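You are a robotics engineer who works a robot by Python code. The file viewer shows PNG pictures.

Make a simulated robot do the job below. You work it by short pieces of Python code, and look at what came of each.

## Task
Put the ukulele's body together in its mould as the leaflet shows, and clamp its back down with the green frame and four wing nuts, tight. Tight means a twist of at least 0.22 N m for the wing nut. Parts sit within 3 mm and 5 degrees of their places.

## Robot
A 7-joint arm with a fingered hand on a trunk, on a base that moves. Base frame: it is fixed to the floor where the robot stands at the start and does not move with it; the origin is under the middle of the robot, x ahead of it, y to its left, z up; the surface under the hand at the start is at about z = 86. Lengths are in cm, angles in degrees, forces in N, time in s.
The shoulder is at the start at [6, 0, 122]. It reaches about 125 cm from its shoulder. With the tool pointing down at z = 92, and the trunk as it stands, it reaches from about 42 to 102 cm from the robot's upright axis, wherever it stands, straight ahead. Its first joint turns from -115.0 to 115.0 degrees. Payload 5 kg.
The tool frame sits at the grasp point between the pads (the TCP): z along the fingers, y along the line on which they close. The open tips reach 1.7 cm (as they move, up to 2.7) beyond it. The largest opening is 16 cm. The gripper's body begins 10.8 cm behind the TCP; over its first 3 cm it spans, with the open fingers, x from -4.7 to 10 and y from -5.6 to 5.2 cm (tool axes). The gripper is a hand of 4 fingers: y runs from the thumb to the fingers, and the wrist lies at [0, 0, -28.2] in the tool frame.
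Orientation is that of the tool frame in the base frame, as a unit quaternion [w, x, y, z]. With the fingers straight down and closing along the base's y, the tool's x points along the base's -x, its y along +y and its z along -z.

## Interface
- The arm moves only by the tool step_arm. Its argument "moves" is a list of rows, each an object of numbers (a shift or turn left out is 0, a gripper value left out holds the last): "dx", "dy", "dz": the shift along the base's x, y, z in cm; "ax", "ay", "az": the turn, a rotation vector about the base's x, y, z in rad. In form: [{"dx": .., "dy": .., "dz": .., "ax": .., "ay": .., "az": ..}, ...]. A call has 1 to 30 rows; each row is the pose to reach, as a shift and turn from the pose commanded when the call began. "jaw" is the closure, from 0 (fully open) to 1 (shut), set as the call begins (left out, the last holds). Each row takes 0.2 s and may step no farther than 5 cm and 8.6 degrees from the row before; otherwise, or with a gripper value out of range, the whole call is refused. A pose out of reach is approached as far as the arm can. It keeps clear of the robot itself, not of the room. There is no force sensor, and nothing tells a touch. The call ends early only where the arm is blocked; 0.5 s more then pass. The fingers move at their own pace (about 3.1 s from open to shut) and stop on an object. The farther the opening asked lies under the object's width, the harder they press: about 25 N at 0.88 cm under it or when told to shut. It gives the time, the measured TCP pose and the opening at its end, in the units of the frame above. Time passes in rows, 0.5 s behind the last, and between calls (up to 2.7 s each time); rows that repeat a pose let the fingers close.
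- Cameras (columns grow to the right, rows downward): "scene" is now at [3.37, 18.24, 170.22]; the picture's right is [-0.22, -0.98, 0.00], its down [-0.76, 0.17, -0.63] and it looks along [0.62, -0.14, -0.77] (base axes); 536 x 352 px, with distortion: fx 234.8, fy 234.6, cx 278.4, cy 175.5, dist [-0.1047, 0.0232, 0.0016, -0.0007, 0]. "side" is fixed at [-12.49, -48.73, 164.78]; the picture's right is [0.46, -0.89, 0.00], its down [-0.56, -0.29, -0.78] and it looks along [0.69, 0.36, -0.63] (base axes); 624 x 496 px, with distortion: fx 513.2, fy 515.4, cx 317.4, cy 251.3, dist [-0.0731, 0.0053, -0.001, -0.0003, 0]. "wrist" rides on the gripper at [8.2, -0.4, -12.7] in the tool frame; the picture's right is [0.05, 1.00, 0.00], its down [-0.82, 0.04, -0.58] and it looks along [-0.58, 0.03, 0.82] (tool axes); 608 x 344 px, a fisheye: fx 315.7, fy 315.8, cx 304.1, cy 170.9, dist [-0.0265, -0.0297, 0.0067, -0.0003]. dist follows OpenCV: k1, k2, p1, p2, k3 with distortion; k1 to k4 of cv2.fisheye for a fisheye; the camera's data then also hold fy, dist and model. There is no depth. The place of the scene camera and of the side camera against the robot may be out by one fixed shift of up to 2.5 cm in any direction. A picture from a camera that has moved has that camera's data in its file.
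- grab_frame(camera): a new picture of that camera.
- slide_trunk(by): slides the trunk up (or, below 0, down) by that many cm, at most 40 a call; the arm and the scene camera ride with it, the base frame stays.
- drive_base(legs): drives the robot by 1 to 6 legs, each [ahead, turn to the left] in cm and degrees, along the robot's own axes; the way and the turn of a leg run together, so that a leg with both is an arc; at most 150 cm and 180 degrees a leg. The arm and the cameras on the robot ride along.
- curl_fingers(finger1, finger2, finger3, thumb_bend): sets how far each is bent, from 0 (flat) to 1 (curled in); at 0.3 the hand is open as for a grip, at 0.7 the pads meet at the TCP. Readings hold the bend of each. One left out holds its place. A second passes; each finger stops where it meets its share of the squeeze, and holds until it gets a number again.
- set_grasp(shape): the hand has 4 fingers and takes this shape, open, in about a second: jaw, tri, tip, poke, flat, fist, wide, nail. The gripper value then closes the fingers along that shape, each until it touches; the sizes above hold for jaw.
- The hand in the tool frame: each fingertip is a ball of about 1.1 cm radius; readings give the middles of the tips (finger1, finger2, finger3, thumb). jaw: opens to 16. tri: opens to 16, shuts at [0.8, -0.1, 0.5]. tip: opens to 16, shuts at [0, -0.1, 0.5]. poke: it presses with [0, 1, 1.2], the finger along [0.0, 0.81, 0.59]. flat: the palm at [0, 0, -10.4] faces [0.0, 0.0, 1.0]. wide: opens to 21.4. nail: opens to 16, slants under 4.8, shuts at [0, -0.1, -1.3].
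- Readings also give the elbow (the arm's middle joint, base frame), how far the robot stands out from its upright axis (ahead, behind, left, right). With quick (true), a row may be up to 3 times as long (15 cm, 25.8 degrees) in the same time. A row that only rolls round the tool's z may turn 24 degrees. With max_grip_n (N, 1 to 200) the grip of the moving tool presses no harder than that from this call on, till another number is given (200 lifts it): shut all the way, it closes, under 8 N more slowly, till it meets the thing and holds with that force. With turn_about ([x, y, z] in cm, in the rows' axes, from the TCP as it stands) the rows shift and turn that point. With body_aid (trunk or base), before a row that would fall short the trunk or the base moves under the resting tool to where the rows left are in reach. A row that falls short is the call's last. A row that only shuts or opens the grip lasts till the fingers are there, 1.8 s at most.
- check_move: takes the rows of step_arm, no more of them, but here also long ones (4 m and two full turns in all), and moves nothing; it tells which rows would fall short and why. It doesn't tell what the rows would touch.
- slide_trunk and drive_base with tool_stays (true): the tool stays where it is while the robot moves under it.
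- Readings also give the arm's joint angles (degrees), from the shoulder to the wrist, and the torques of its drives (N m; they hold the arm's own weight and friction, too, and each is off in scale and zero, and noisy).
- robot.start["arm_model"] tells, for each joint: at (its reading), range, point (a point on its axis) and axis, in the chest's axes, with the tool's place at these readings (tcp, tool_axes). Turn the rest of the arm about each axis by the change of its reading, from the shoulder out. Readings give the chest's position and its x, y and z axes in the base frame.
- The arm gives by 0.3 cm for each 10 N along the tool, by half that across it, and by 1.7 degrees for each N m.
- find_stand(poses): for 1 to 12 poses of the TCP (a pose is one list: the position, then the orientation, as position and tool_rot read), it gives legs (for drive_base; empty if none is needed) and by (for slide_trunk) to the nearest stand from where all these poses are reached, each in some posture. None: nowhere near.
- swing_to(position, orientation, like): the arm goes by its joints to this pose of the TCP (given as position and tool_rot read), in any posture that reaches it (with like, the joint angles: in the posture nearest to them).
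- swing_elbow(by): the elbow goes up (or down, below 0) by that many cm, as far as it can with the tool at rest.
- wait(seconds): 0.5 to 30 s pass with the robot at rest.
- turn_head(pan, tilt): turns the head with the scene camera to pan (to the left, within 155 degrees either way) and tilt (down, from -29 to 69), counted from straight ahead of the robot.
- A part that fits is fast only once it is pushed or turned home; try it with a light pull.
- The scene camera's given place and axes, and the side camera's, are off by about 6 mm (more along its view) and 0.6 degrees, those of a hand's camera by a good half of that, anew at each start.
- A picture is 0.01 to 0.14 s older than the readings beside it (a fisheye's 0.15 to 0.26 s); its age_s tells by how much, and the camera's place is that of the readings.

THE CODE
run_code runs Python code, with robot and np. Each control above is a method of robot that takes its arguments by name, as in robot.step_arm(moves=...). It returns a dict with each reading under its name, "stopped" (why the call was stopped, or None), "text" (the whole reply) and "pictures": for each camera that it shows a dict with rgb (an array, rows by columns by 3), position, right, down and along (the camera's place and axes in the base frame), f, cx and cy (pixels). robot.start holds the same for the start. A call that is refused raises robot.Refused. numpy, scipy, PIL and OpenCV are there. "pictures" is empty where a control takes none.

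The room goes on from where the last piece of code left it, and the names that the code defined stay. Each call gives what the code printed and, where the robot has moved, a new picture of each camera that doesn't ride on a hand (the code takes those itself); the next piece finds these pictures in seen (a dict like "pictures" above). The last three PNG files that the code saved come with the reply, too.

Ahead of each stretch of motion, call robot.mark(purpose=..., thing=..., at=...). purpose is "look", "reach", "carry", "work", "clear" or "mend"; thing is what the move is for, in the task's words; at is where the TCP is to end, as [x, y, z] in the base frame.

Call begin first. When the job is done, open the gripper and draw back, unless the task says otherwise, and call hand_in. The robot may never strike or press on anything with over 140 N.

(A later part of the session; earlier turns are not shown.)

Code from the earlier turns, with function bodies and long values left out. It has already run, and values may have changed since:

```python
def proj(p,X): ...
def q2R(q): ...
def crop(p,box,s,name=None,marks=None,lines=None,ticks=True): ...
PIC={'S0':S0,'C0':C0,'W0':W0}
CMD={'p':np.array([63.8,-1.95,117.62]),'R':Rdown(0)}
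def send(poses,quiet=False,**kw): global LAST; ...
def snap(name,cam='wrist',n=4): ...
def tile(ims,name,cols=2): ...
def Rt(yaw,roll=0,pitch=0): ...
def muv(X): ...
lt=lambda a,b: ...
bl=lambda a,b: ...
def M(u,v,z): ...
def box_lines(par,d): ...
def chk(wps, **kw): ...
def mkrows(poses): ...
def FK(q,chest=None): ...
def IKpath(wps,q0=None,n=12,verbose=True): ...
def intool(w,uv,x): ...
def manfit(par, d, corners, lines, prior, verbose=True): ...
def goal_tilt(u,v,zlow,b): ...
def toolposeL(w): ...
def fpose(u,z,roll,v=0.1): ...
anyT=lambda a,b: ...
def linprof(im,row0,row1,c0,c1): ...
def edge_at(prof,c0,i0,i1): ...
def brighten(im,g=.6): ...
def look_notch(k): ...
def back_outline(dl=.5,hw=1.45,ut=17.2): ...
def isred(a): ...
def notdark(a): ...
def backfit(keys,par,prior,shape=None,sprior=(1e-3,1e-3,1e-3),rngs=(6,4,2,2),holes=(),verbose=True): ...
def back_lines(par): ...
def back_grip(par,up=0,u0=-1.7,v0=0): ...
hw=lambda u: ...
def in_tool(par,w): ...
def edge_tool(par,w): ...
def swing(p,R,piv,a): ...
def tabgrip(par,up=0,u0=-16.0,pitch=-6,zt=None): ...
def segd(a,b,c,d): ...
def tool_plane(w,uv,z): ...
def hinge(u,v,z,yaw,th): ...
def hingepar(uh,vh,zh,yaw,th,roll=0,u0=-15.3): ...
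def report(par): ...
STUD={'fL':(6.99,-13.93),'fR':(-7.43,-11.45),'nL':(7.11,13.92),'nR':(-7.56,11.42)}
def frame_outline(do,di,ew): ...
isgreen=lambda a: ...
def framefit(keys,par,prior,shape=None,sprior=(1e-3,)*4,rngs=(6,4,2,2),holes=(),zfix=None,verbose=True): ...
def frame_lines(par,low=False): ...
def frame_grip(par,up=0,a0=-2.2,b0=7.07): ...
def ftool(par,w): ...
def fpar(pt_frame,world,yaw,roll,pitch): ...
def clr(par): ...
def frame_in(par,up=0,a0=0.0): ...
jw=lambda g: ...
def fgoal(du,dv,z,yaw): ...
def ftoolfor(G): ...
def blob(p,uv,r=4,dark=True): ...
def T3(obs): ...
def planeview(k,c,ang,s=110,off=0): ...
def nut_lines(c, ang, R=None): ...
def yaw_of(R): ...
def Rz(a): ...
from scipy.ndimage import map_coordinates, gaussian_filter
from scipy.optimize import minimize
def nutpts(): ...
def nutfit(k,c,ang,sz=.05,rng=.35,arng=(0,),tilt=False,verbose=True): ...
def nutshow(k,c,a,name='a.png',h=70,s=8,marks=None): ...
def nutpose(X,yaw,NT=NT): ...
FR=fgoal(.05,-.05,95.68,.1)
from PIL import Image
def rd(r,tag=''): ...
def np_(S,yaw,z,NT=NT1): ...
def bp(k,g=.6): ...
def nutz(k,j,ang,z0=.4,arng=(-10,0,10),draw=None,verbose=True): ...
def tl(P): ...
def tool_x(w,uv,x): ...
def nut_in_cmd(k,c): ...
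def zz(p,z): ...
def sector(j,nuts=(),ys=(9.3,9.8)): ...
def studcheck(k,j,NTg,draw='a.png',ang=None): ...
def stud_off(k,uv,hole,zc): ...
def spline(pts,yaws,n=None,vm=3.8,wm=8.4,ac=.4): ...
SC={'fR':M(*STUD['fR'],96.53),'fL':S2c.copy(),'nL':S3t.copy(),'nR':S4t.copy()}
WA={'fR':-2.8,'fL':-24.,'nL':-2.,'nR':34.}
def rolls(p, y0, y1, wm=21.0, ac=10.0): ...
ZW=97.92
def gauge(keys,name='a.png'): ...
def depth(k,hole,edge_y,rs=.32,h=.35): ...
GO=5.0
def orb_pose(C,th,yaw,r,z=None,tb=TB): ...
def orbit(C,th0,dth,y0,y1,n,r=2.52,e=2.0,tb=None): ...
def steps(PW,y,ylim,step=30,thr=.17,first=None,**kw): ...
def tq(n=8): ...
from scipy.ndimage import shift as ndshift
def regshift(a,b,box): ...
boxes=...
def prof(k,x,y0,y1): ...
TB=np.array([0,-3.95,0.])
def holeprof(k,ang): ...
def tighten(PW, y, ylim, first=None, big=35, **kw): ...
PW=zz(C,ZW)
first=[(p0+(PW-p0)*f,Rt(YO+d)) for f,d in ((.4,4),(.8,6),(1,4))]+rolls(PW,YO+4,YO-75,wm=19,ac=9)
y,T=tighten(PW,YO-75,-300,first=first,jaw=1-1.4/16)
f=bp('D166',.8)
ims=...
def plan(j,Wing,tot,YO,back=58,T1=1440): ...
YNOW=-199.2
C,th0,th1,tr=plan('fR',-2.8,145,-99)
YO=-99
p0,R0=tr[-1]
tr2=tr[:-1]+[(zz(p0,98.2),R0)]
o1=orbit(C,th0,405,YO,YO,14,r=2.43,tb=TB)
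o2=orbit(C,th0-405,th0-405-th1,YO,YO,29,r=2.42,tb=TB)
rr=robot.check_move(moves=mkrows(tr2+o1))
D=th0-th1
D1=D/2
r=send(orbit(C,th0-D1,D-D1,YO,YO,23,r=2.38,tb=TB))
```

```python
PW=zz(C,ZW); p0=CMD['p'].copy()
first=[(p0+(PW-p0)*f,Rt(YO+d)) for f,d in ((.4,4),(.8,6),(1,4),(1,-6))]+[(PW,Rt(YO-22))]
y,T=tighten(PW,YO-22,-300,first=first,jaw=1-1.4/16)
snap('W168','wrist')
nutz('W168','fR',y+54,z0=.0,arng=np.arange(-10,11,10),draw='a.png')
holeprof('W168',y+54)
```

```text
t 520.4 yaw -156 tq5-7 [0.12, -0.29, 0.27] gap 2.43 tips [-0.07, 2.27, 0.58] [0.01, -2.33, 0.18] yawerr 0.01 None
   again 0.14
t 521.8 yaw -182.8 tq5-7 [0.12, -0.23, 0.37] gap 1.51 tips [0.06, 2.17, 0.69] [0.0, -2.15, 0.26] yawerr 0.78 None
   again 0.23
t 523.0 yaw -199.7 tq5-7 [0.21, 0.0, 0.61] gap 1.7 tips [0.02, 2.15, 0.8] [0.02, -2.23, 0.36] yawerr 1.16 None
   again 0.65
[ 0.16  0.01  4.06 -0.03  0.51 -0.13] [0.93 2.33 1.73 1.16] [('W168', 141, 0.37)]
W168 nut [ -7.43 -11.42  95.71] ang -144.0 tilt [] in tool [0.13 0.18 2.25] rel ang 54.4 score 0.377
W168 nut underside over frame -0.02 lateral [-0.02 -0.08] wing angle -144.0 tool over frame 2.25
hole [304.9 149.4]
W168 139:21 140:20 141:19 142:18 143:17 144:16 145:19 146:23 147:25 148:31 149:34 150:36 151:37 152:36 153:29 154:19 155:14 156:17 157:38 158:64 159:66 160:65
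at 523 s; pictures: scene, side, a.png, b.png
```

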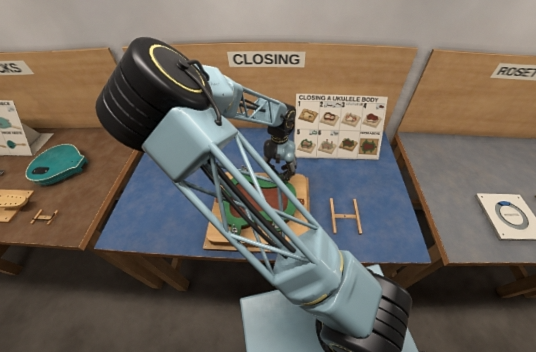

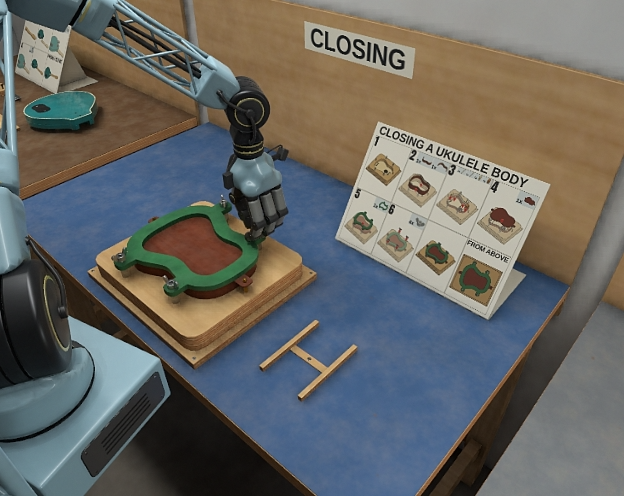

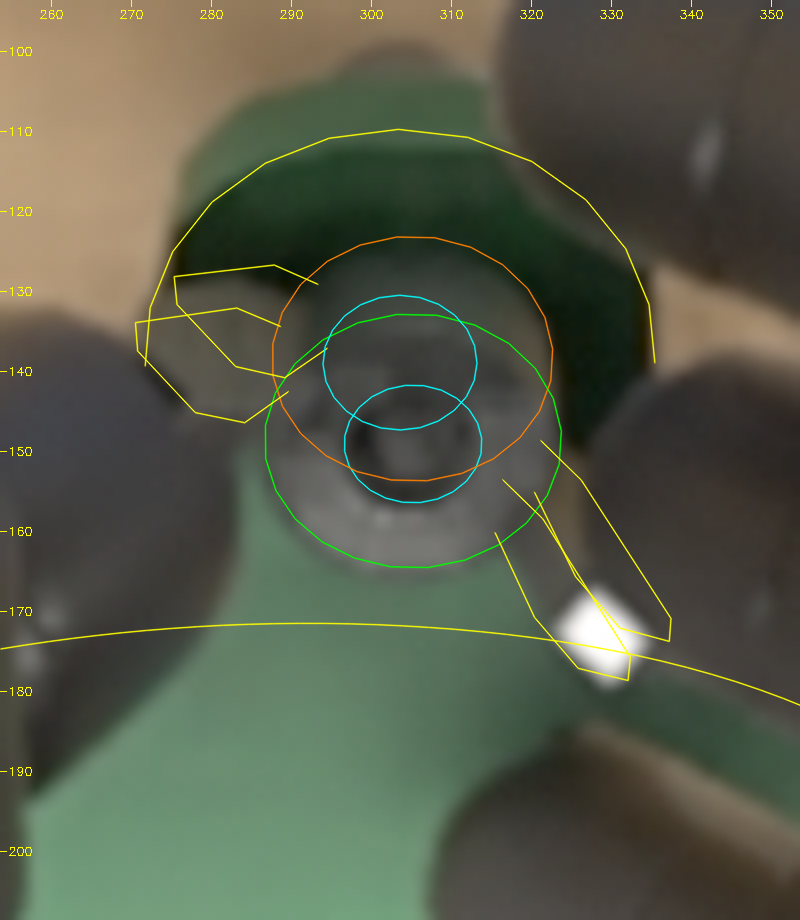

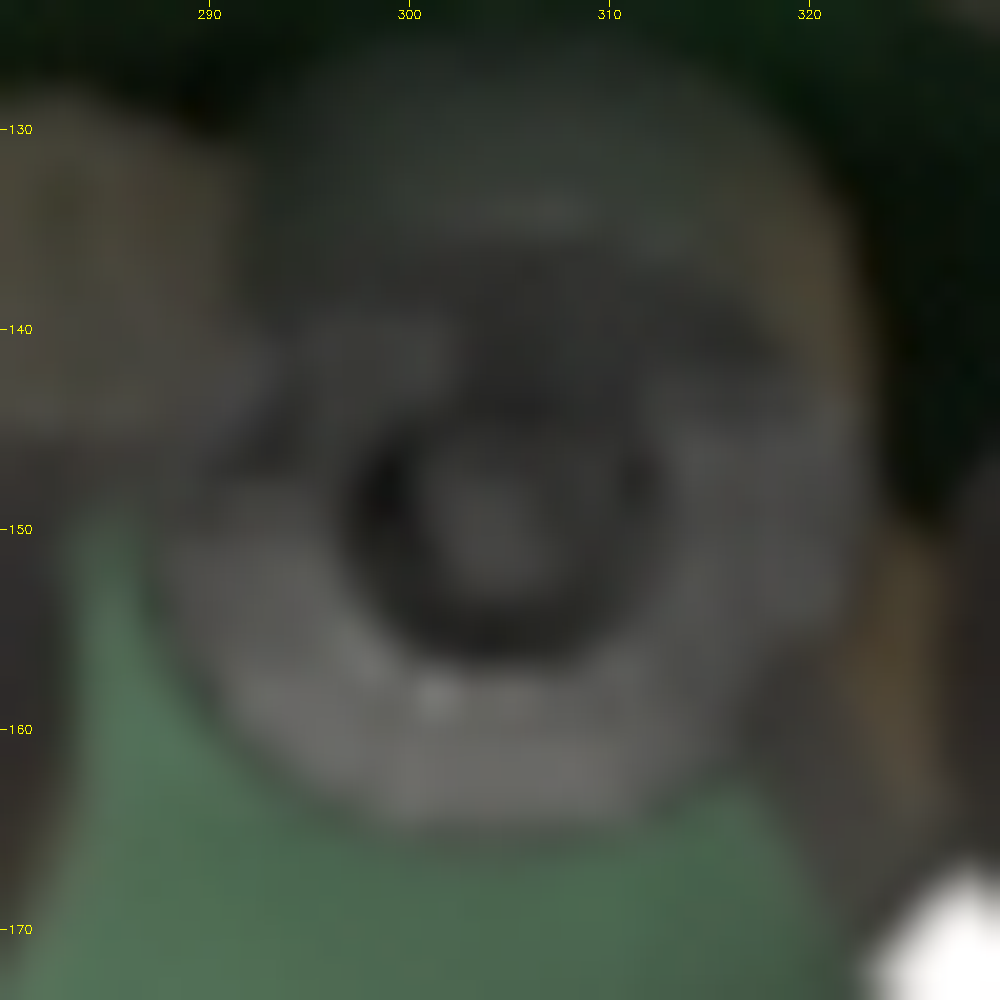

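```python
YNOW=-199.7; YO=-125
SC['nL']=np.array([42.62,23.97,96.53])
C,th0,th1,tr=plan('nL',-2.,118,YO)
p0,R0=tr[-1]; tr2=tr[:-1]+[(zz(p0,98.2),R0),(p0,R0)]
print([(muv(p).round(1).tolist(),round(yaw_of(R))) for p,R in tr2])
PW=zz(C,ZW)
rr=chk(tr2[2::3]+[(p0,R0)]+[orb_pose(C,t,YO,2.4,tb=TB) for t in range(0,-361,-60)]+[(PW,Rt(y)) for y in range(YO,-236,-22)])
assert 'every row' in rr['text']
robot.mark(purpose='reach',thing='wing nut',at=list(np.round(p0,1)))
r=send(tr2,jaw=1-GO/16)
assert not r['stopped'] and abs(r['position'][2]-ZW)<.25
robot.mark(purpose='work',thing='wing nut',at=list(np.round(PW,1)))
D=th0-th1; D1=D/2
r=send(orbit(C,th0,D1,YO,YO,23,r=2.4,tb=TB))
assert not r['stopped']
r=send(orbit(C,th0-D1,D-D1,YO,YO,24,r=2.38,tb=TB))
snap('W169','wrist')
nutz('W169','nL',th1-29,z0=.05,arng=np.arange(-20,21,10),draw='a.png')
holeprof('W169',th1-29)
```

```text
home error 0.0
[([-7.4, -11.4, 97.9], -194), ([-7.4, -11.4, 98.3], -188), ([-7.4, -11.4, 99.2], -185), ([-7.0, -10.8, 100.5], -179), ([-4.6, -7.7, 101.0], -171), ([-1.9, -4.1, 101.2], -165), ([0.7, -0.5, 101.3], -158), ([3.3, 3.0, 101.2], -150), ([5.9, 6.5, 101.0], -142), ([7.6, 8.8, 100.6], -133), ([8.0, 9.4, 99.1], -127), ([8.1, 9.4, 98.2], -125), ([8.1, 9.4, 97.9], -125)]
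18 every row is in reach
fingertips at the last pose, as now bent (base frame): [[43.3, 20.8, 97.5], [40.8, 22.8, 97.2], [39.9, 25.7, 97.4], [44.4, 25.2, 97.6]]
t 526.6 pos [47.22 24.08 97.96] err [-0.06  0.26  0.04] roterr [-0.05  0.1   0.03] gap 5.05 stopped None
   q [-70.1, 32.5, -47.1, 131.0, 44.7, 34.1, 23.8] tau [0.04, -32.38, -6.64, -8.44, -0.09, -0.25, 0.12]
   tips [[2.99, 3.53, 0.69], [0.01, 3.47, 0.56], [-3.06, 3.6, 0.62], [-0.07, -3.75, 0.37]] bend [0.58, 0.58, 0.58, 0.57]
t 531.6 pos [45.36 24.03 97.86] err [-0.06 -0.03 -0.06] roterr [-0.05  0.1   0.03] gap 5.24 stopped None
   q [-71.9, 31.3, -47.1, 133.0, 44.8, 32.8, 24.8] tau [1.32, -31.4, -5.96, -8.14, -0.04, -0.66, -0.04]
   tips [[2.99, 3.53, 0.69], [0.01, 3.47, 0.56], [-3.06, 3.6, 0.62], [0.01, -4.05, 0.35]] bend [0.58, 0.58, 0.58, 0.56]
t 537.0 pos [43.91 23.05 97.85] err [ 0.   -0.02 -0.07] roterr [0.1  0.05 0.03] gap 5.24 stopped None
   q [-72.1, 29.9, -47.0, 135.4, 44.9, 31.2, 24.0] tau [0.52, -29.99, -4.78, -8.52, 0.13, -0.48, -0.05]
   tips [[2.99, 3.53, 0.69], [0.01, 3.47, 0.56], [-3.06, 3.6, 0.62], [0.01, -4.05, 0.35]] bend [0.58, 0.58, 0.58, 0.56]
[-0.04  0.13  4.16  0.1  -0.11 -0.37] [0.93 2.33 1.73 1.16] [('W169', 113, 0.35)]
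W169 nut [ 7.01 14.15 95.99] ang -1326.2 tilt [] in tool [ 0.03 -1.46  1.88] rel ang 58.8 score 0.544
W169 nut underside over frame 0.06 lateral [-0.06  0.05] wing angle -1326.2 tool over frame 1.92
hole [272.4 153.4]
W169 143:169 144:166 145:152 146:135 147:128 148:136 149:146 150:148 151:144 152:142 153:145 154:146 155:132 156:94 157:47 158:22 159:38 160:103 161:164 162:170 163:162 164:159
at 537 s; pictures: scene, side, a.png, b.png
```

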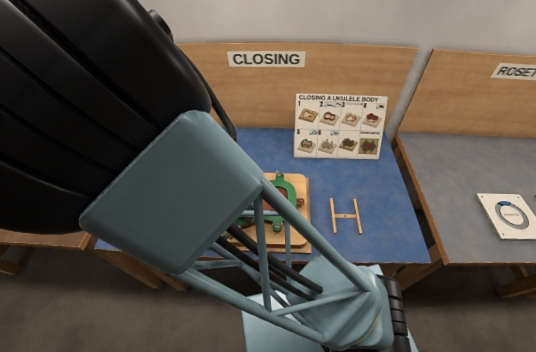

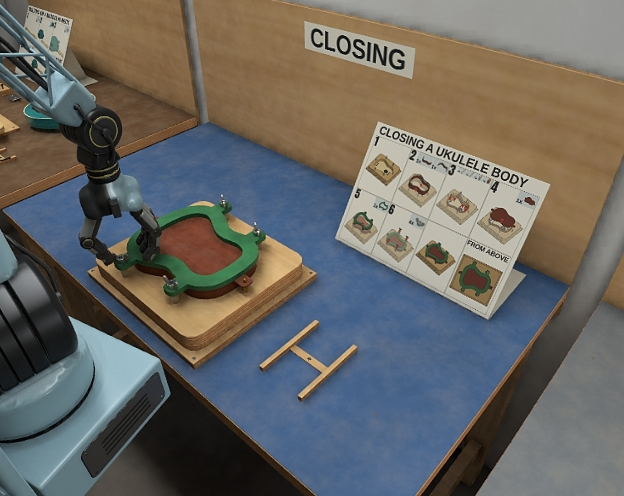

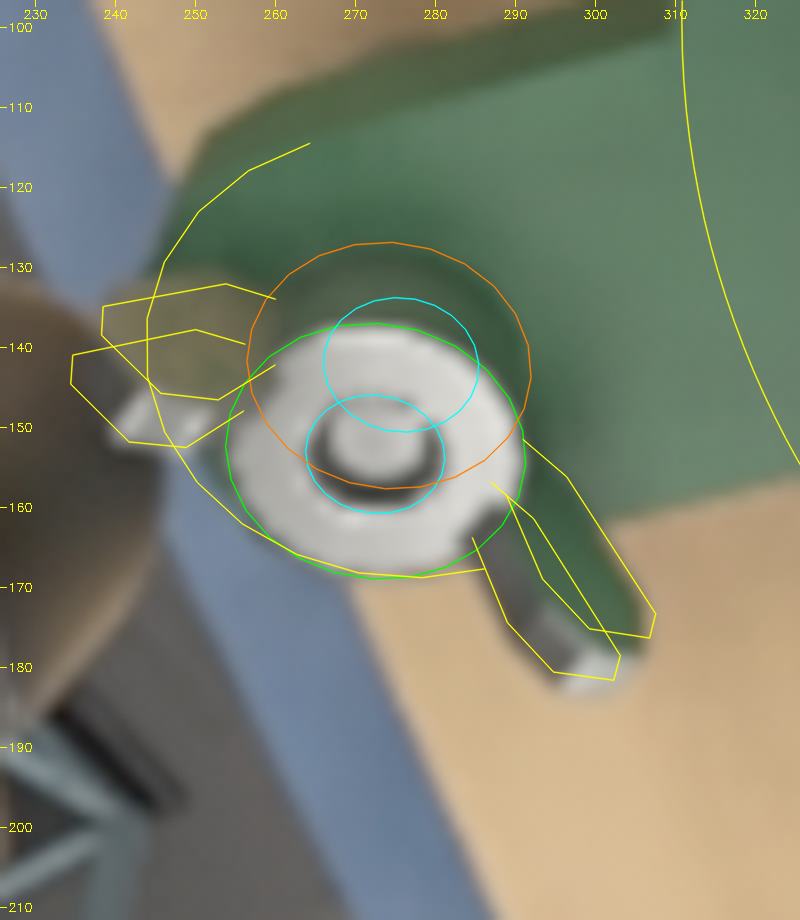

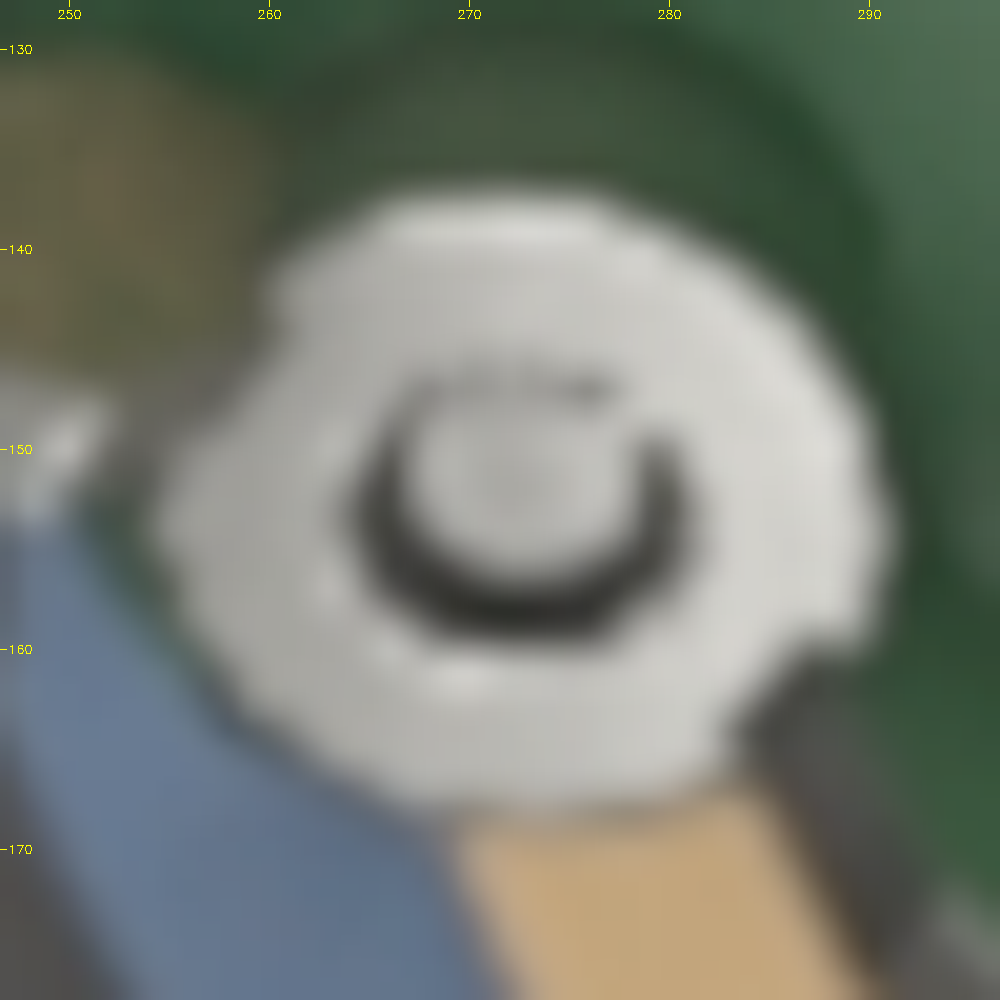

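```python
p0=CMD['p'].copy()
first=[(p0+(PW-p0)*f,Rt(YO+d)) for f,d in ((.4,3),(.8,4),(1,2),(1,-5))]+[(PW,Rt(YO-18)),(PW,Rt(YO-33))]
y,T=tighten(PW,YO-33,-240,first=first,jaw=1-1.4/16)
snap('W170','wrist')
nutz('W170','nL',y+54,z0=.0,arng=np.arange(-10,11,10),draw='a.png')
holeprof('W170',y+54)
```

```text
t 539.6 yaw -193 tq5-7 [-0.05, -0.01, 0.23] gap 2.07 tips [0.06, 2.04, 0.71] [0.0, -2.58, 0.31] yawerr 0.14 None
   again 0.42
t 540.7 yaw -207.2 tq5-7 [0.4, 0.09, 0.44] gap 1.79 tips [0.05, 2.06, 0.91] [-0.01, -2.49, 0.19] yawerr 0.72 None
   again 0.44
[-0.11  0.11  4.01 -0.05 -0.01 -0.48] [0.93 2.33 1.73 1.16] [('W170', 68, 0.37)]
W170 nut [ 6.92 14.09 95.85] ang -146.0 tilt [] in tool [0.02 0.22 2.02] rel ang 60.5 score 0.4
W170 nut underside over frame 0.10 lateral [-0.01 -0.03] wing angle -146.0 tool over frame 2.03
hole [307.6 153.1]
W170 143:36 144:36 145:34 146:29 147:22 148:15 149:10 150:7 151:6 152:6 153:7 154:9 155:13 156:17 157:19 158:19 159:23 160:37 161:50 162:43 163:34 164:34
at 541 s; pictures: scene, side, a.png, b.png
```

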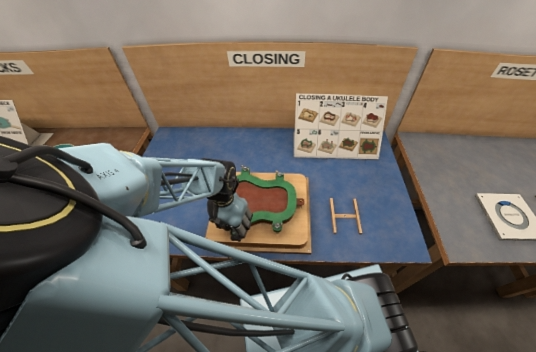

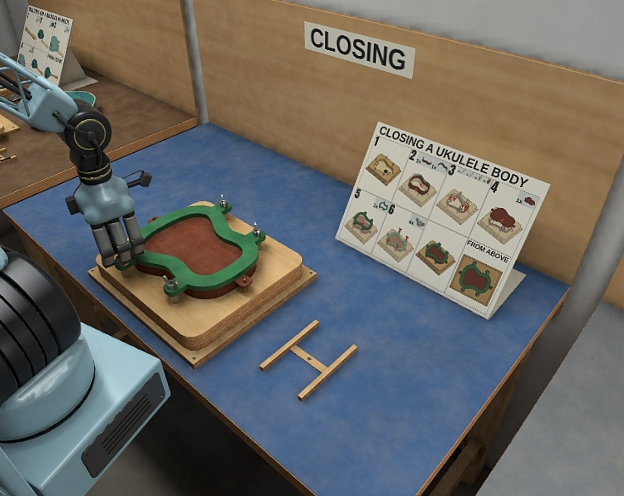

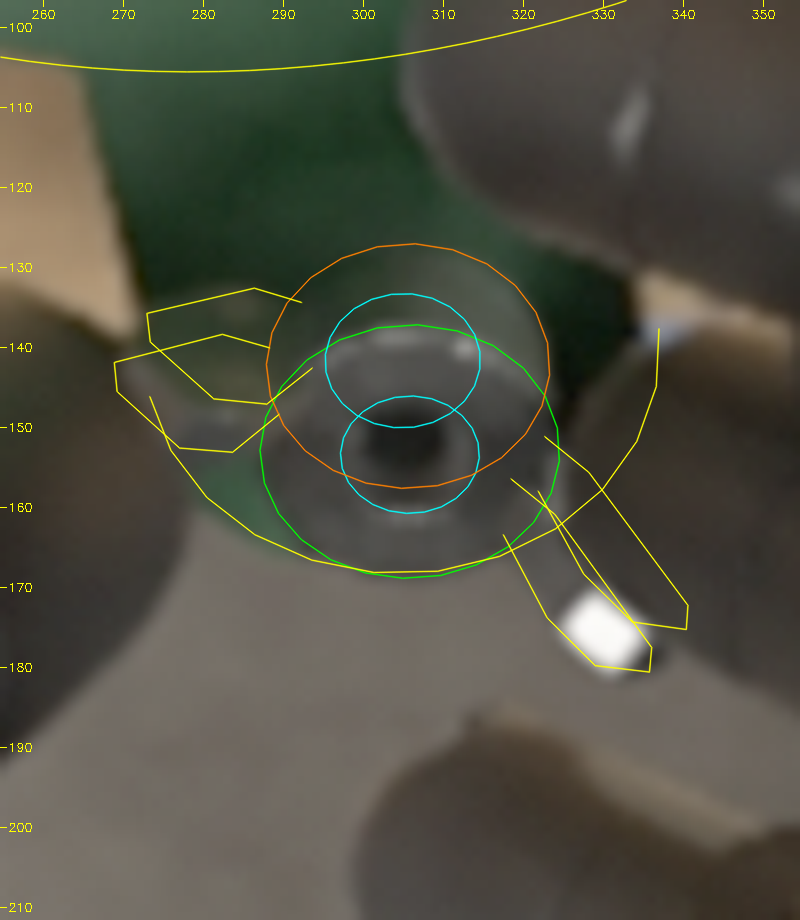

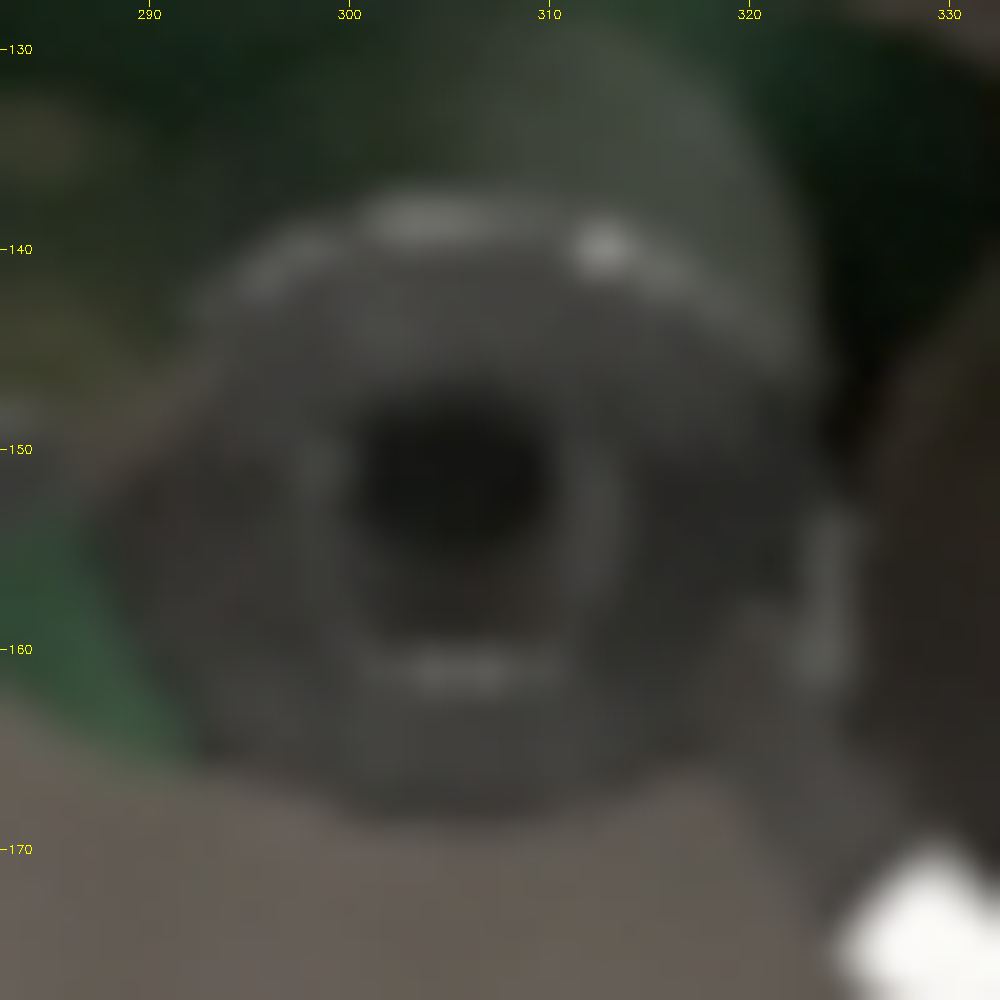

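```python
P=CMD['p'].copy(); pe=M(4,3,121)
robot.mark(purpose='clear',thing='wing nut',at=list(np.round(pe,1)))
pre=[(P,Rt(y+6)),(zz(P,98.3),Rt(y+12))]
tr=spline([zz(P,98.3),zz(P+[.3,0,0],102),(P+pe)/2+[0,0,3],pe],[y+12,y+18,-150,-105],ac=.5)
rr=robot.check_move(moves=mkrows(pre+tr)); print(len(pre+tr),rr['text'][:100]); assert 'every row' in rr['text']
r=send(pre+tr+[tr[-1]]*2,jaw=0)
snap('W171','wrist',n=8); snap('D171','side',n=8); snap('S171','scene',n=8)
par,_=framefit(['W171','D171','S171'],FR,[.5,.5,.5,1,1,1])
FA={'nR':-99.9,'fL':-145.4,'fR':-144.,'nL':-146.}
for j in FA:
    try: nutfit('W171',zz(M(*STUD[j],0),95.75),FA[j],arng=(-8,0,8))
    except Exception as e: print(j,e)
crop(bp('W171',.8),(0,0,608,344),3,'w.png')
crop(bp('D171',.8),(80,180,330,370),7,'d.png')
f=bp('D171',.8); ims=[]
for j in FA:
    X=zz(M(*STUD[j],0),95.68); uv=np.ravel(proj(f,X)); box=(uv[0]-16,uv[1]-18,uv[0]+16,uv[1]+10)
    ims+=[crop(f,box,14)[:380,:440],crop(f,box,14,lines=nut_lines(X,FA[j]))[:380,:440]]
tile(ims,'a.png',cols=4)
```

```text
15 every row is in reach
fingertips at the last pose, as now bent (base frame): [[54.2, 20.9, 120.6], [
t 544.7 pos [ 52.51  18.34 120.87] err [ 0.05  0.13 -0.13] roterr [0.25 0.05 0.05] gap 15.95 stopped None
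   q [-80.5, 12.4, -66.0, 118.3, 13.8, 57.2, 22.7] tau [0.02, -17.76, -3.56, -15.21, -0.07, -0.2, 0.0]
   tips [[2.95, 9.05, 0.54], [0.05, 9.0, 0.67], [-2.96, 9.08, 0.64], [-0.01, -9.38, 0.4]] bend [0.3, 0.3, 0.3, 0.3]
[-0.03  0.11  4.13 -0.01 -0.13  0.21] [0.93 2.33 1.73 1.16] [('W171', 220, 0.77), ('D171', 290, 0.42), ('S171', 242, 0.46)]
W171 nut [-7.63 11.82 95.75] ang -95.7 tilt [] in tool [-11.74  -8.65  25.19] rel ang 9.4 score 0.513
W171 nut [  6.95 -13.71  95.75] ang -141.6 tilt [] in tool [ 2.91 16.84 25.25] rel ang -36.5 score 0.422
W171 nut [ -7.56 -11.26  95.76] ang -134.5 tilt [] in tool [-11.61  14.43  25.2 ] rel ang -29.4 score 0.469
W171 nut [ 6.97 14.26 95.75] ang -143.7 tilt [] in tool [  2.85 -11.13  25.23] rel ang -38.6 score 0.545
at 545 s; pictures: scene, side, w.png, d.png, a.png
```

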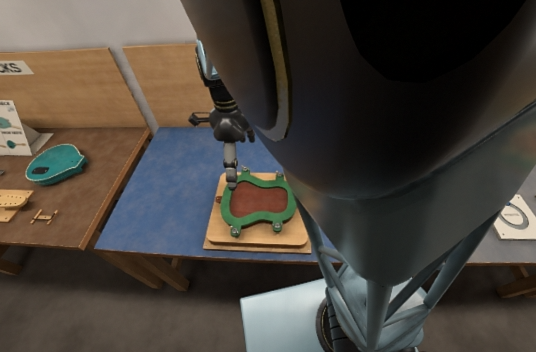

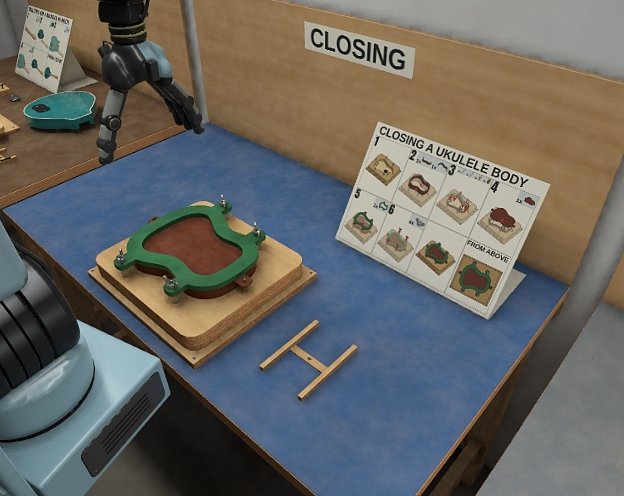

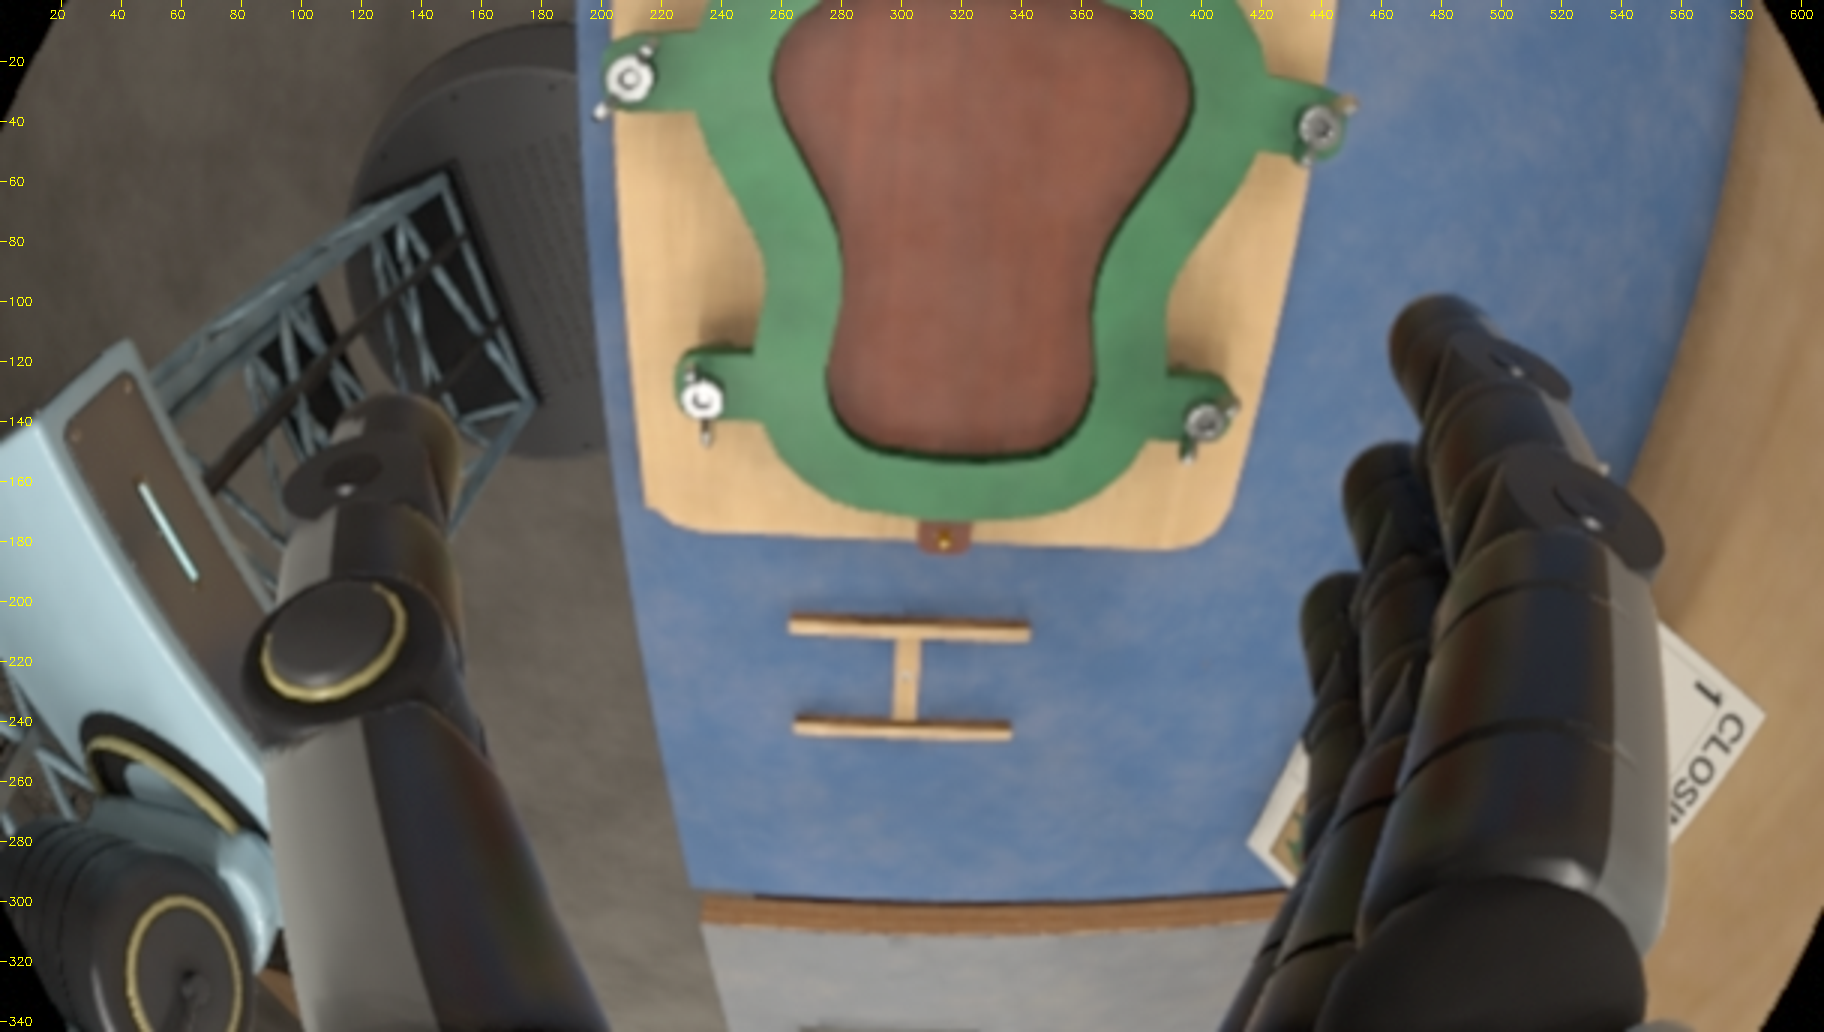

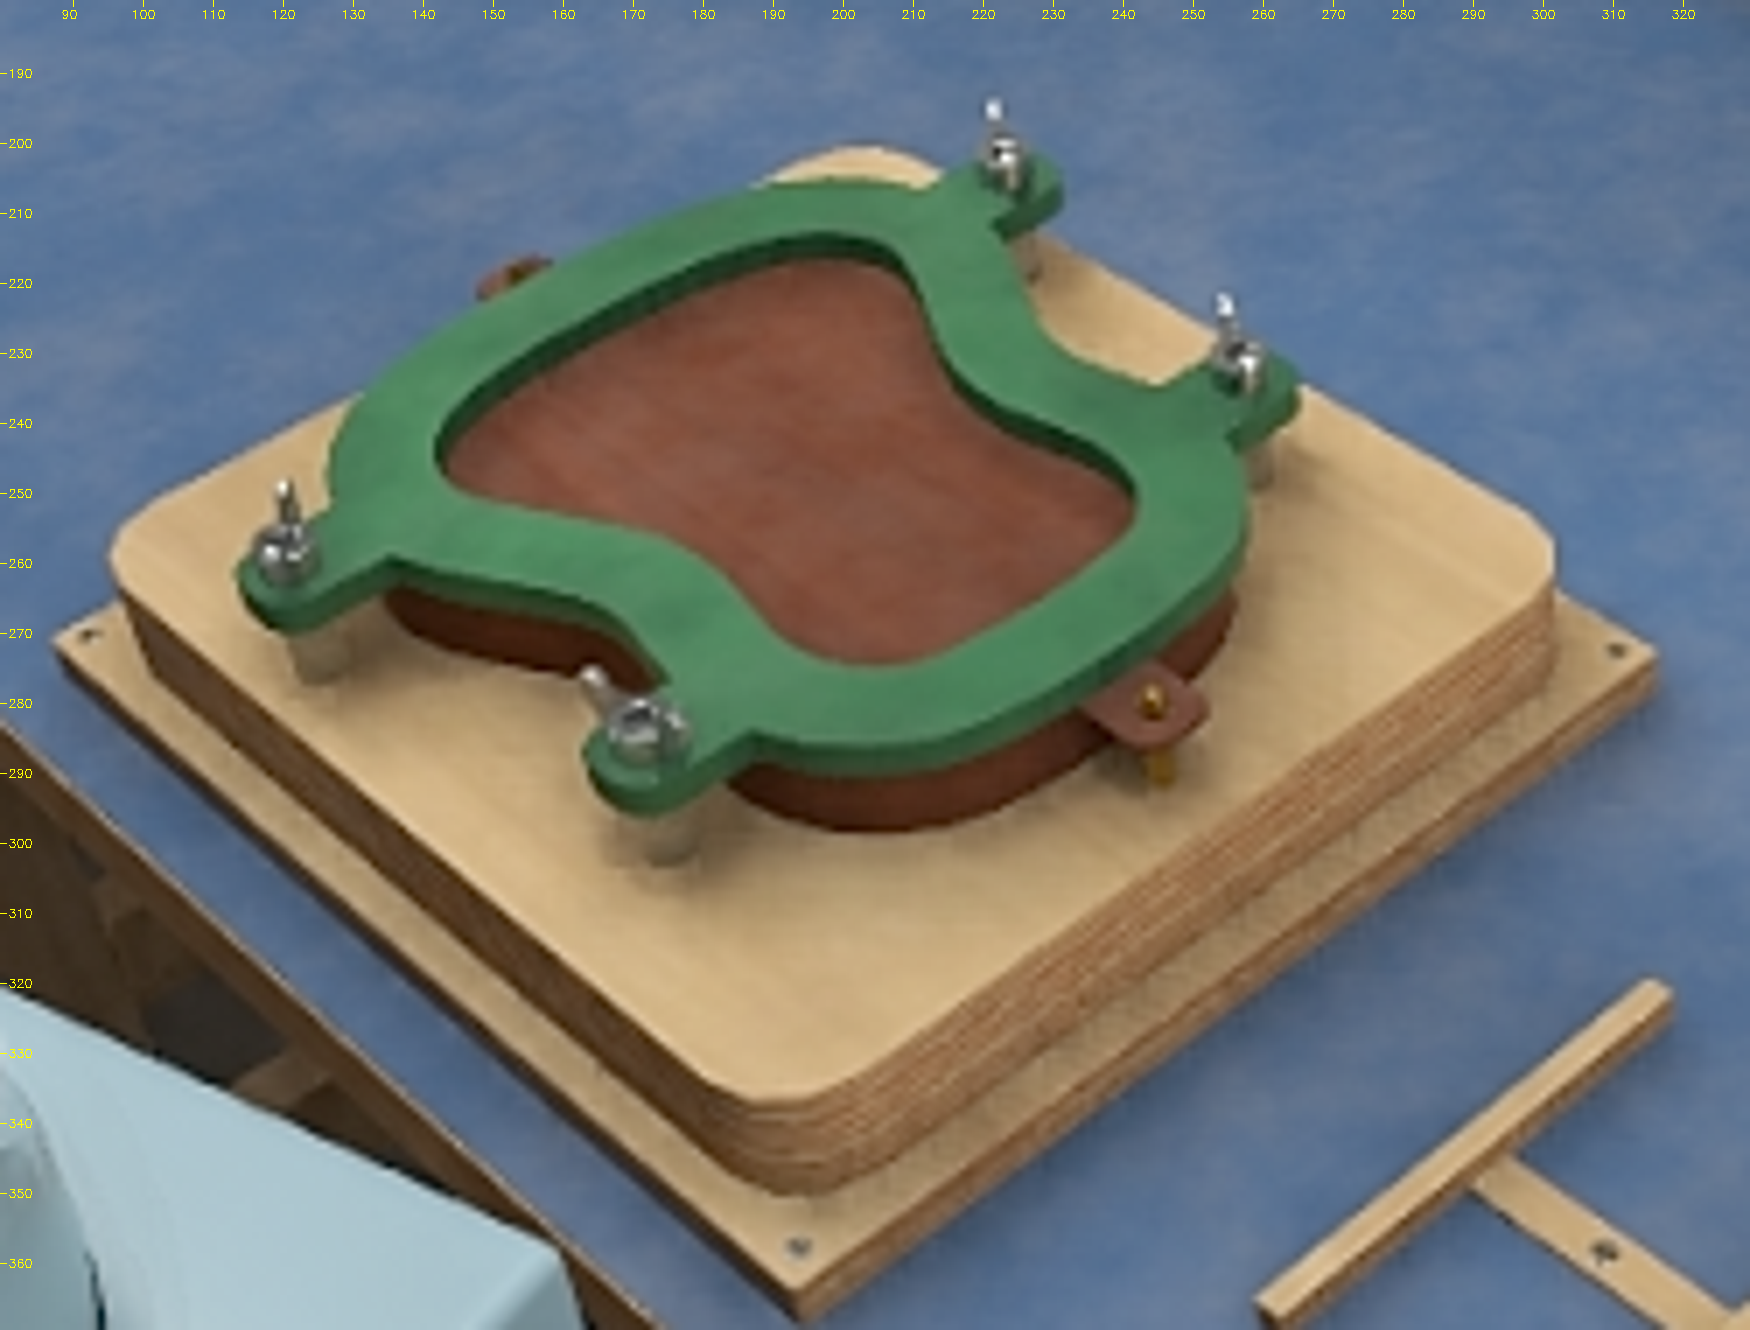

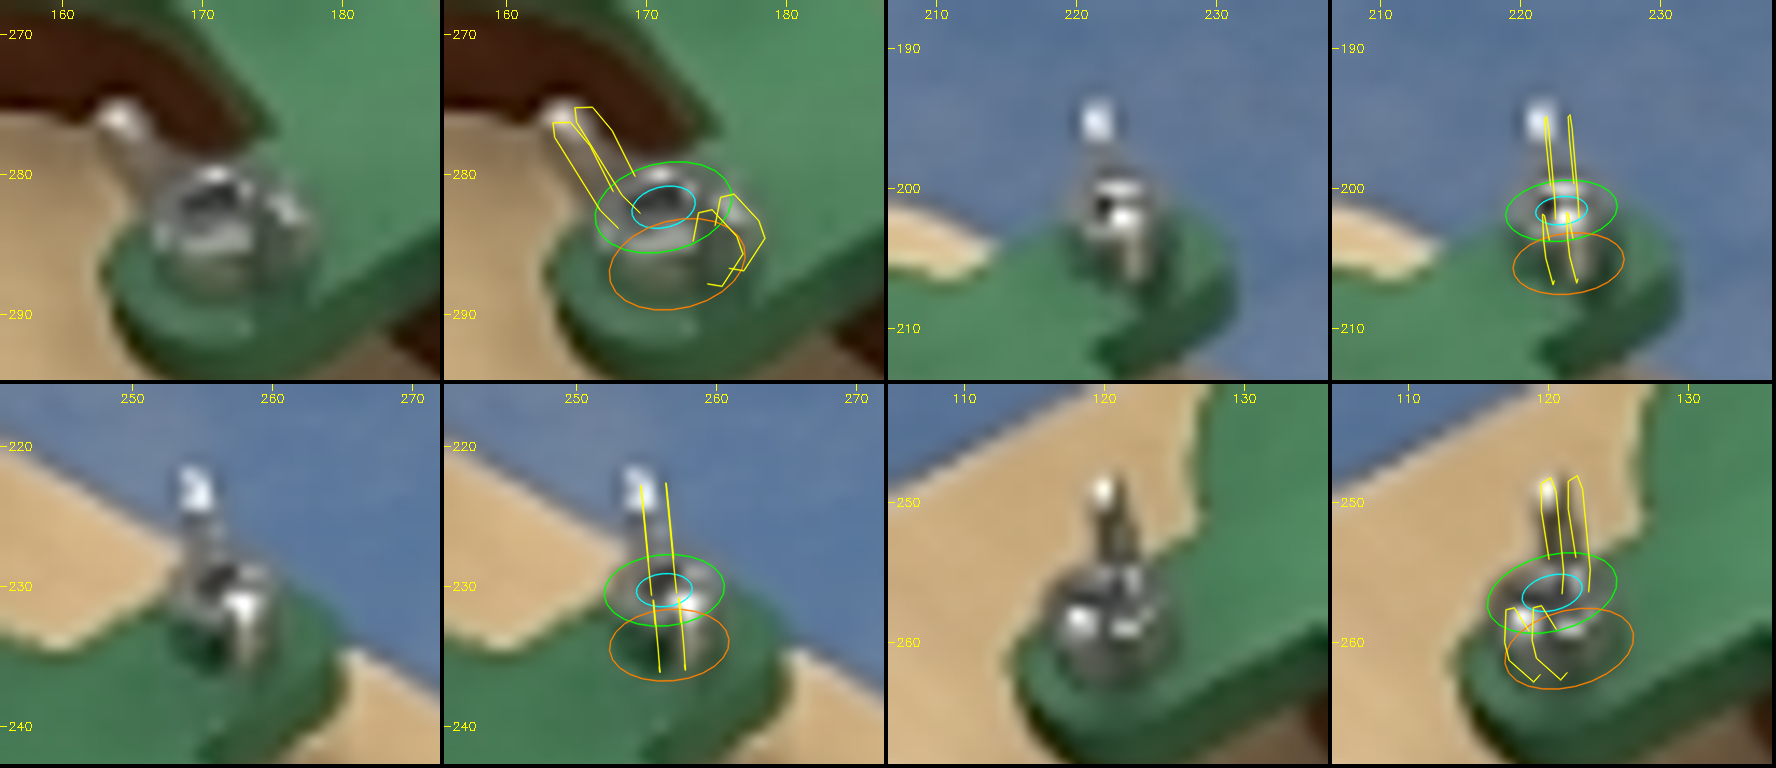

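```python
r=robot.wait(seconds=4); LAST=r
snap('W172','wrist',n=8); snap('D172','side',n=8)
for j in FA:
    X=zz(M(*STUD[j],0),95.75)
    print(j,[round(float(nutfit(k,X,FA[j]+4,arng=(-8,0,8),verbose=False)[1]),1) for k in ('W171','W172')])
ims=[]
for k in ('D166','D171','D172'):
    ims.append(crop(bp(k,.8),(156,268,186,296),16))
tile(ims,'a.png',cols=3)
def reg(a,b,box):
    G=lambda k:gaussian_filter(np.log(PIC[k]['rgb'].astype(float).mean(-1)+20),.7); A,B=G(a),G(b); x0,y0,x1,y1=box
    def c(v):
        d=ndshift(A[y0-4:y1+4,x0-4:x1+4],v[::-1],order=3)[4:-4,4:-4]-B[y0:y1,x0:x1]; return np.var(d)*1e4
    return minimize(c,[0,0],method='Nelder-Mead',options=dict(initial_simplex=[[0,0],[.5,0],[0,.5]])).x.round(2)
for n,b in {'leaflet':(420,200,540,310),'neck tab':(236,272,256,294),'tail tab':(145,214,160,224),'mould':(170,320,230,368),'neighbour':(20,85,80,135)}.items(): print(n,reg('D134','D172',b))
Image.fromarray(PIC['D172']['rgb']).resize((1248,992),Image.LANCZOS).save('d.png')
```

```text
nR [-95.7, -87.5]
fL [-129.1, -127.6]
fR [-134.5, -136.1]
nL [-143.7, -143.3]
leaflet [-0. -0.]
neck tab [-0.11 -0.09]
tail tab [ 0.12 -0.05]
mould [-0.08 -0.08]
neighbour [-4.   -0.06]
at 549 s; pictures: scene, side, a.png, d.png
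```

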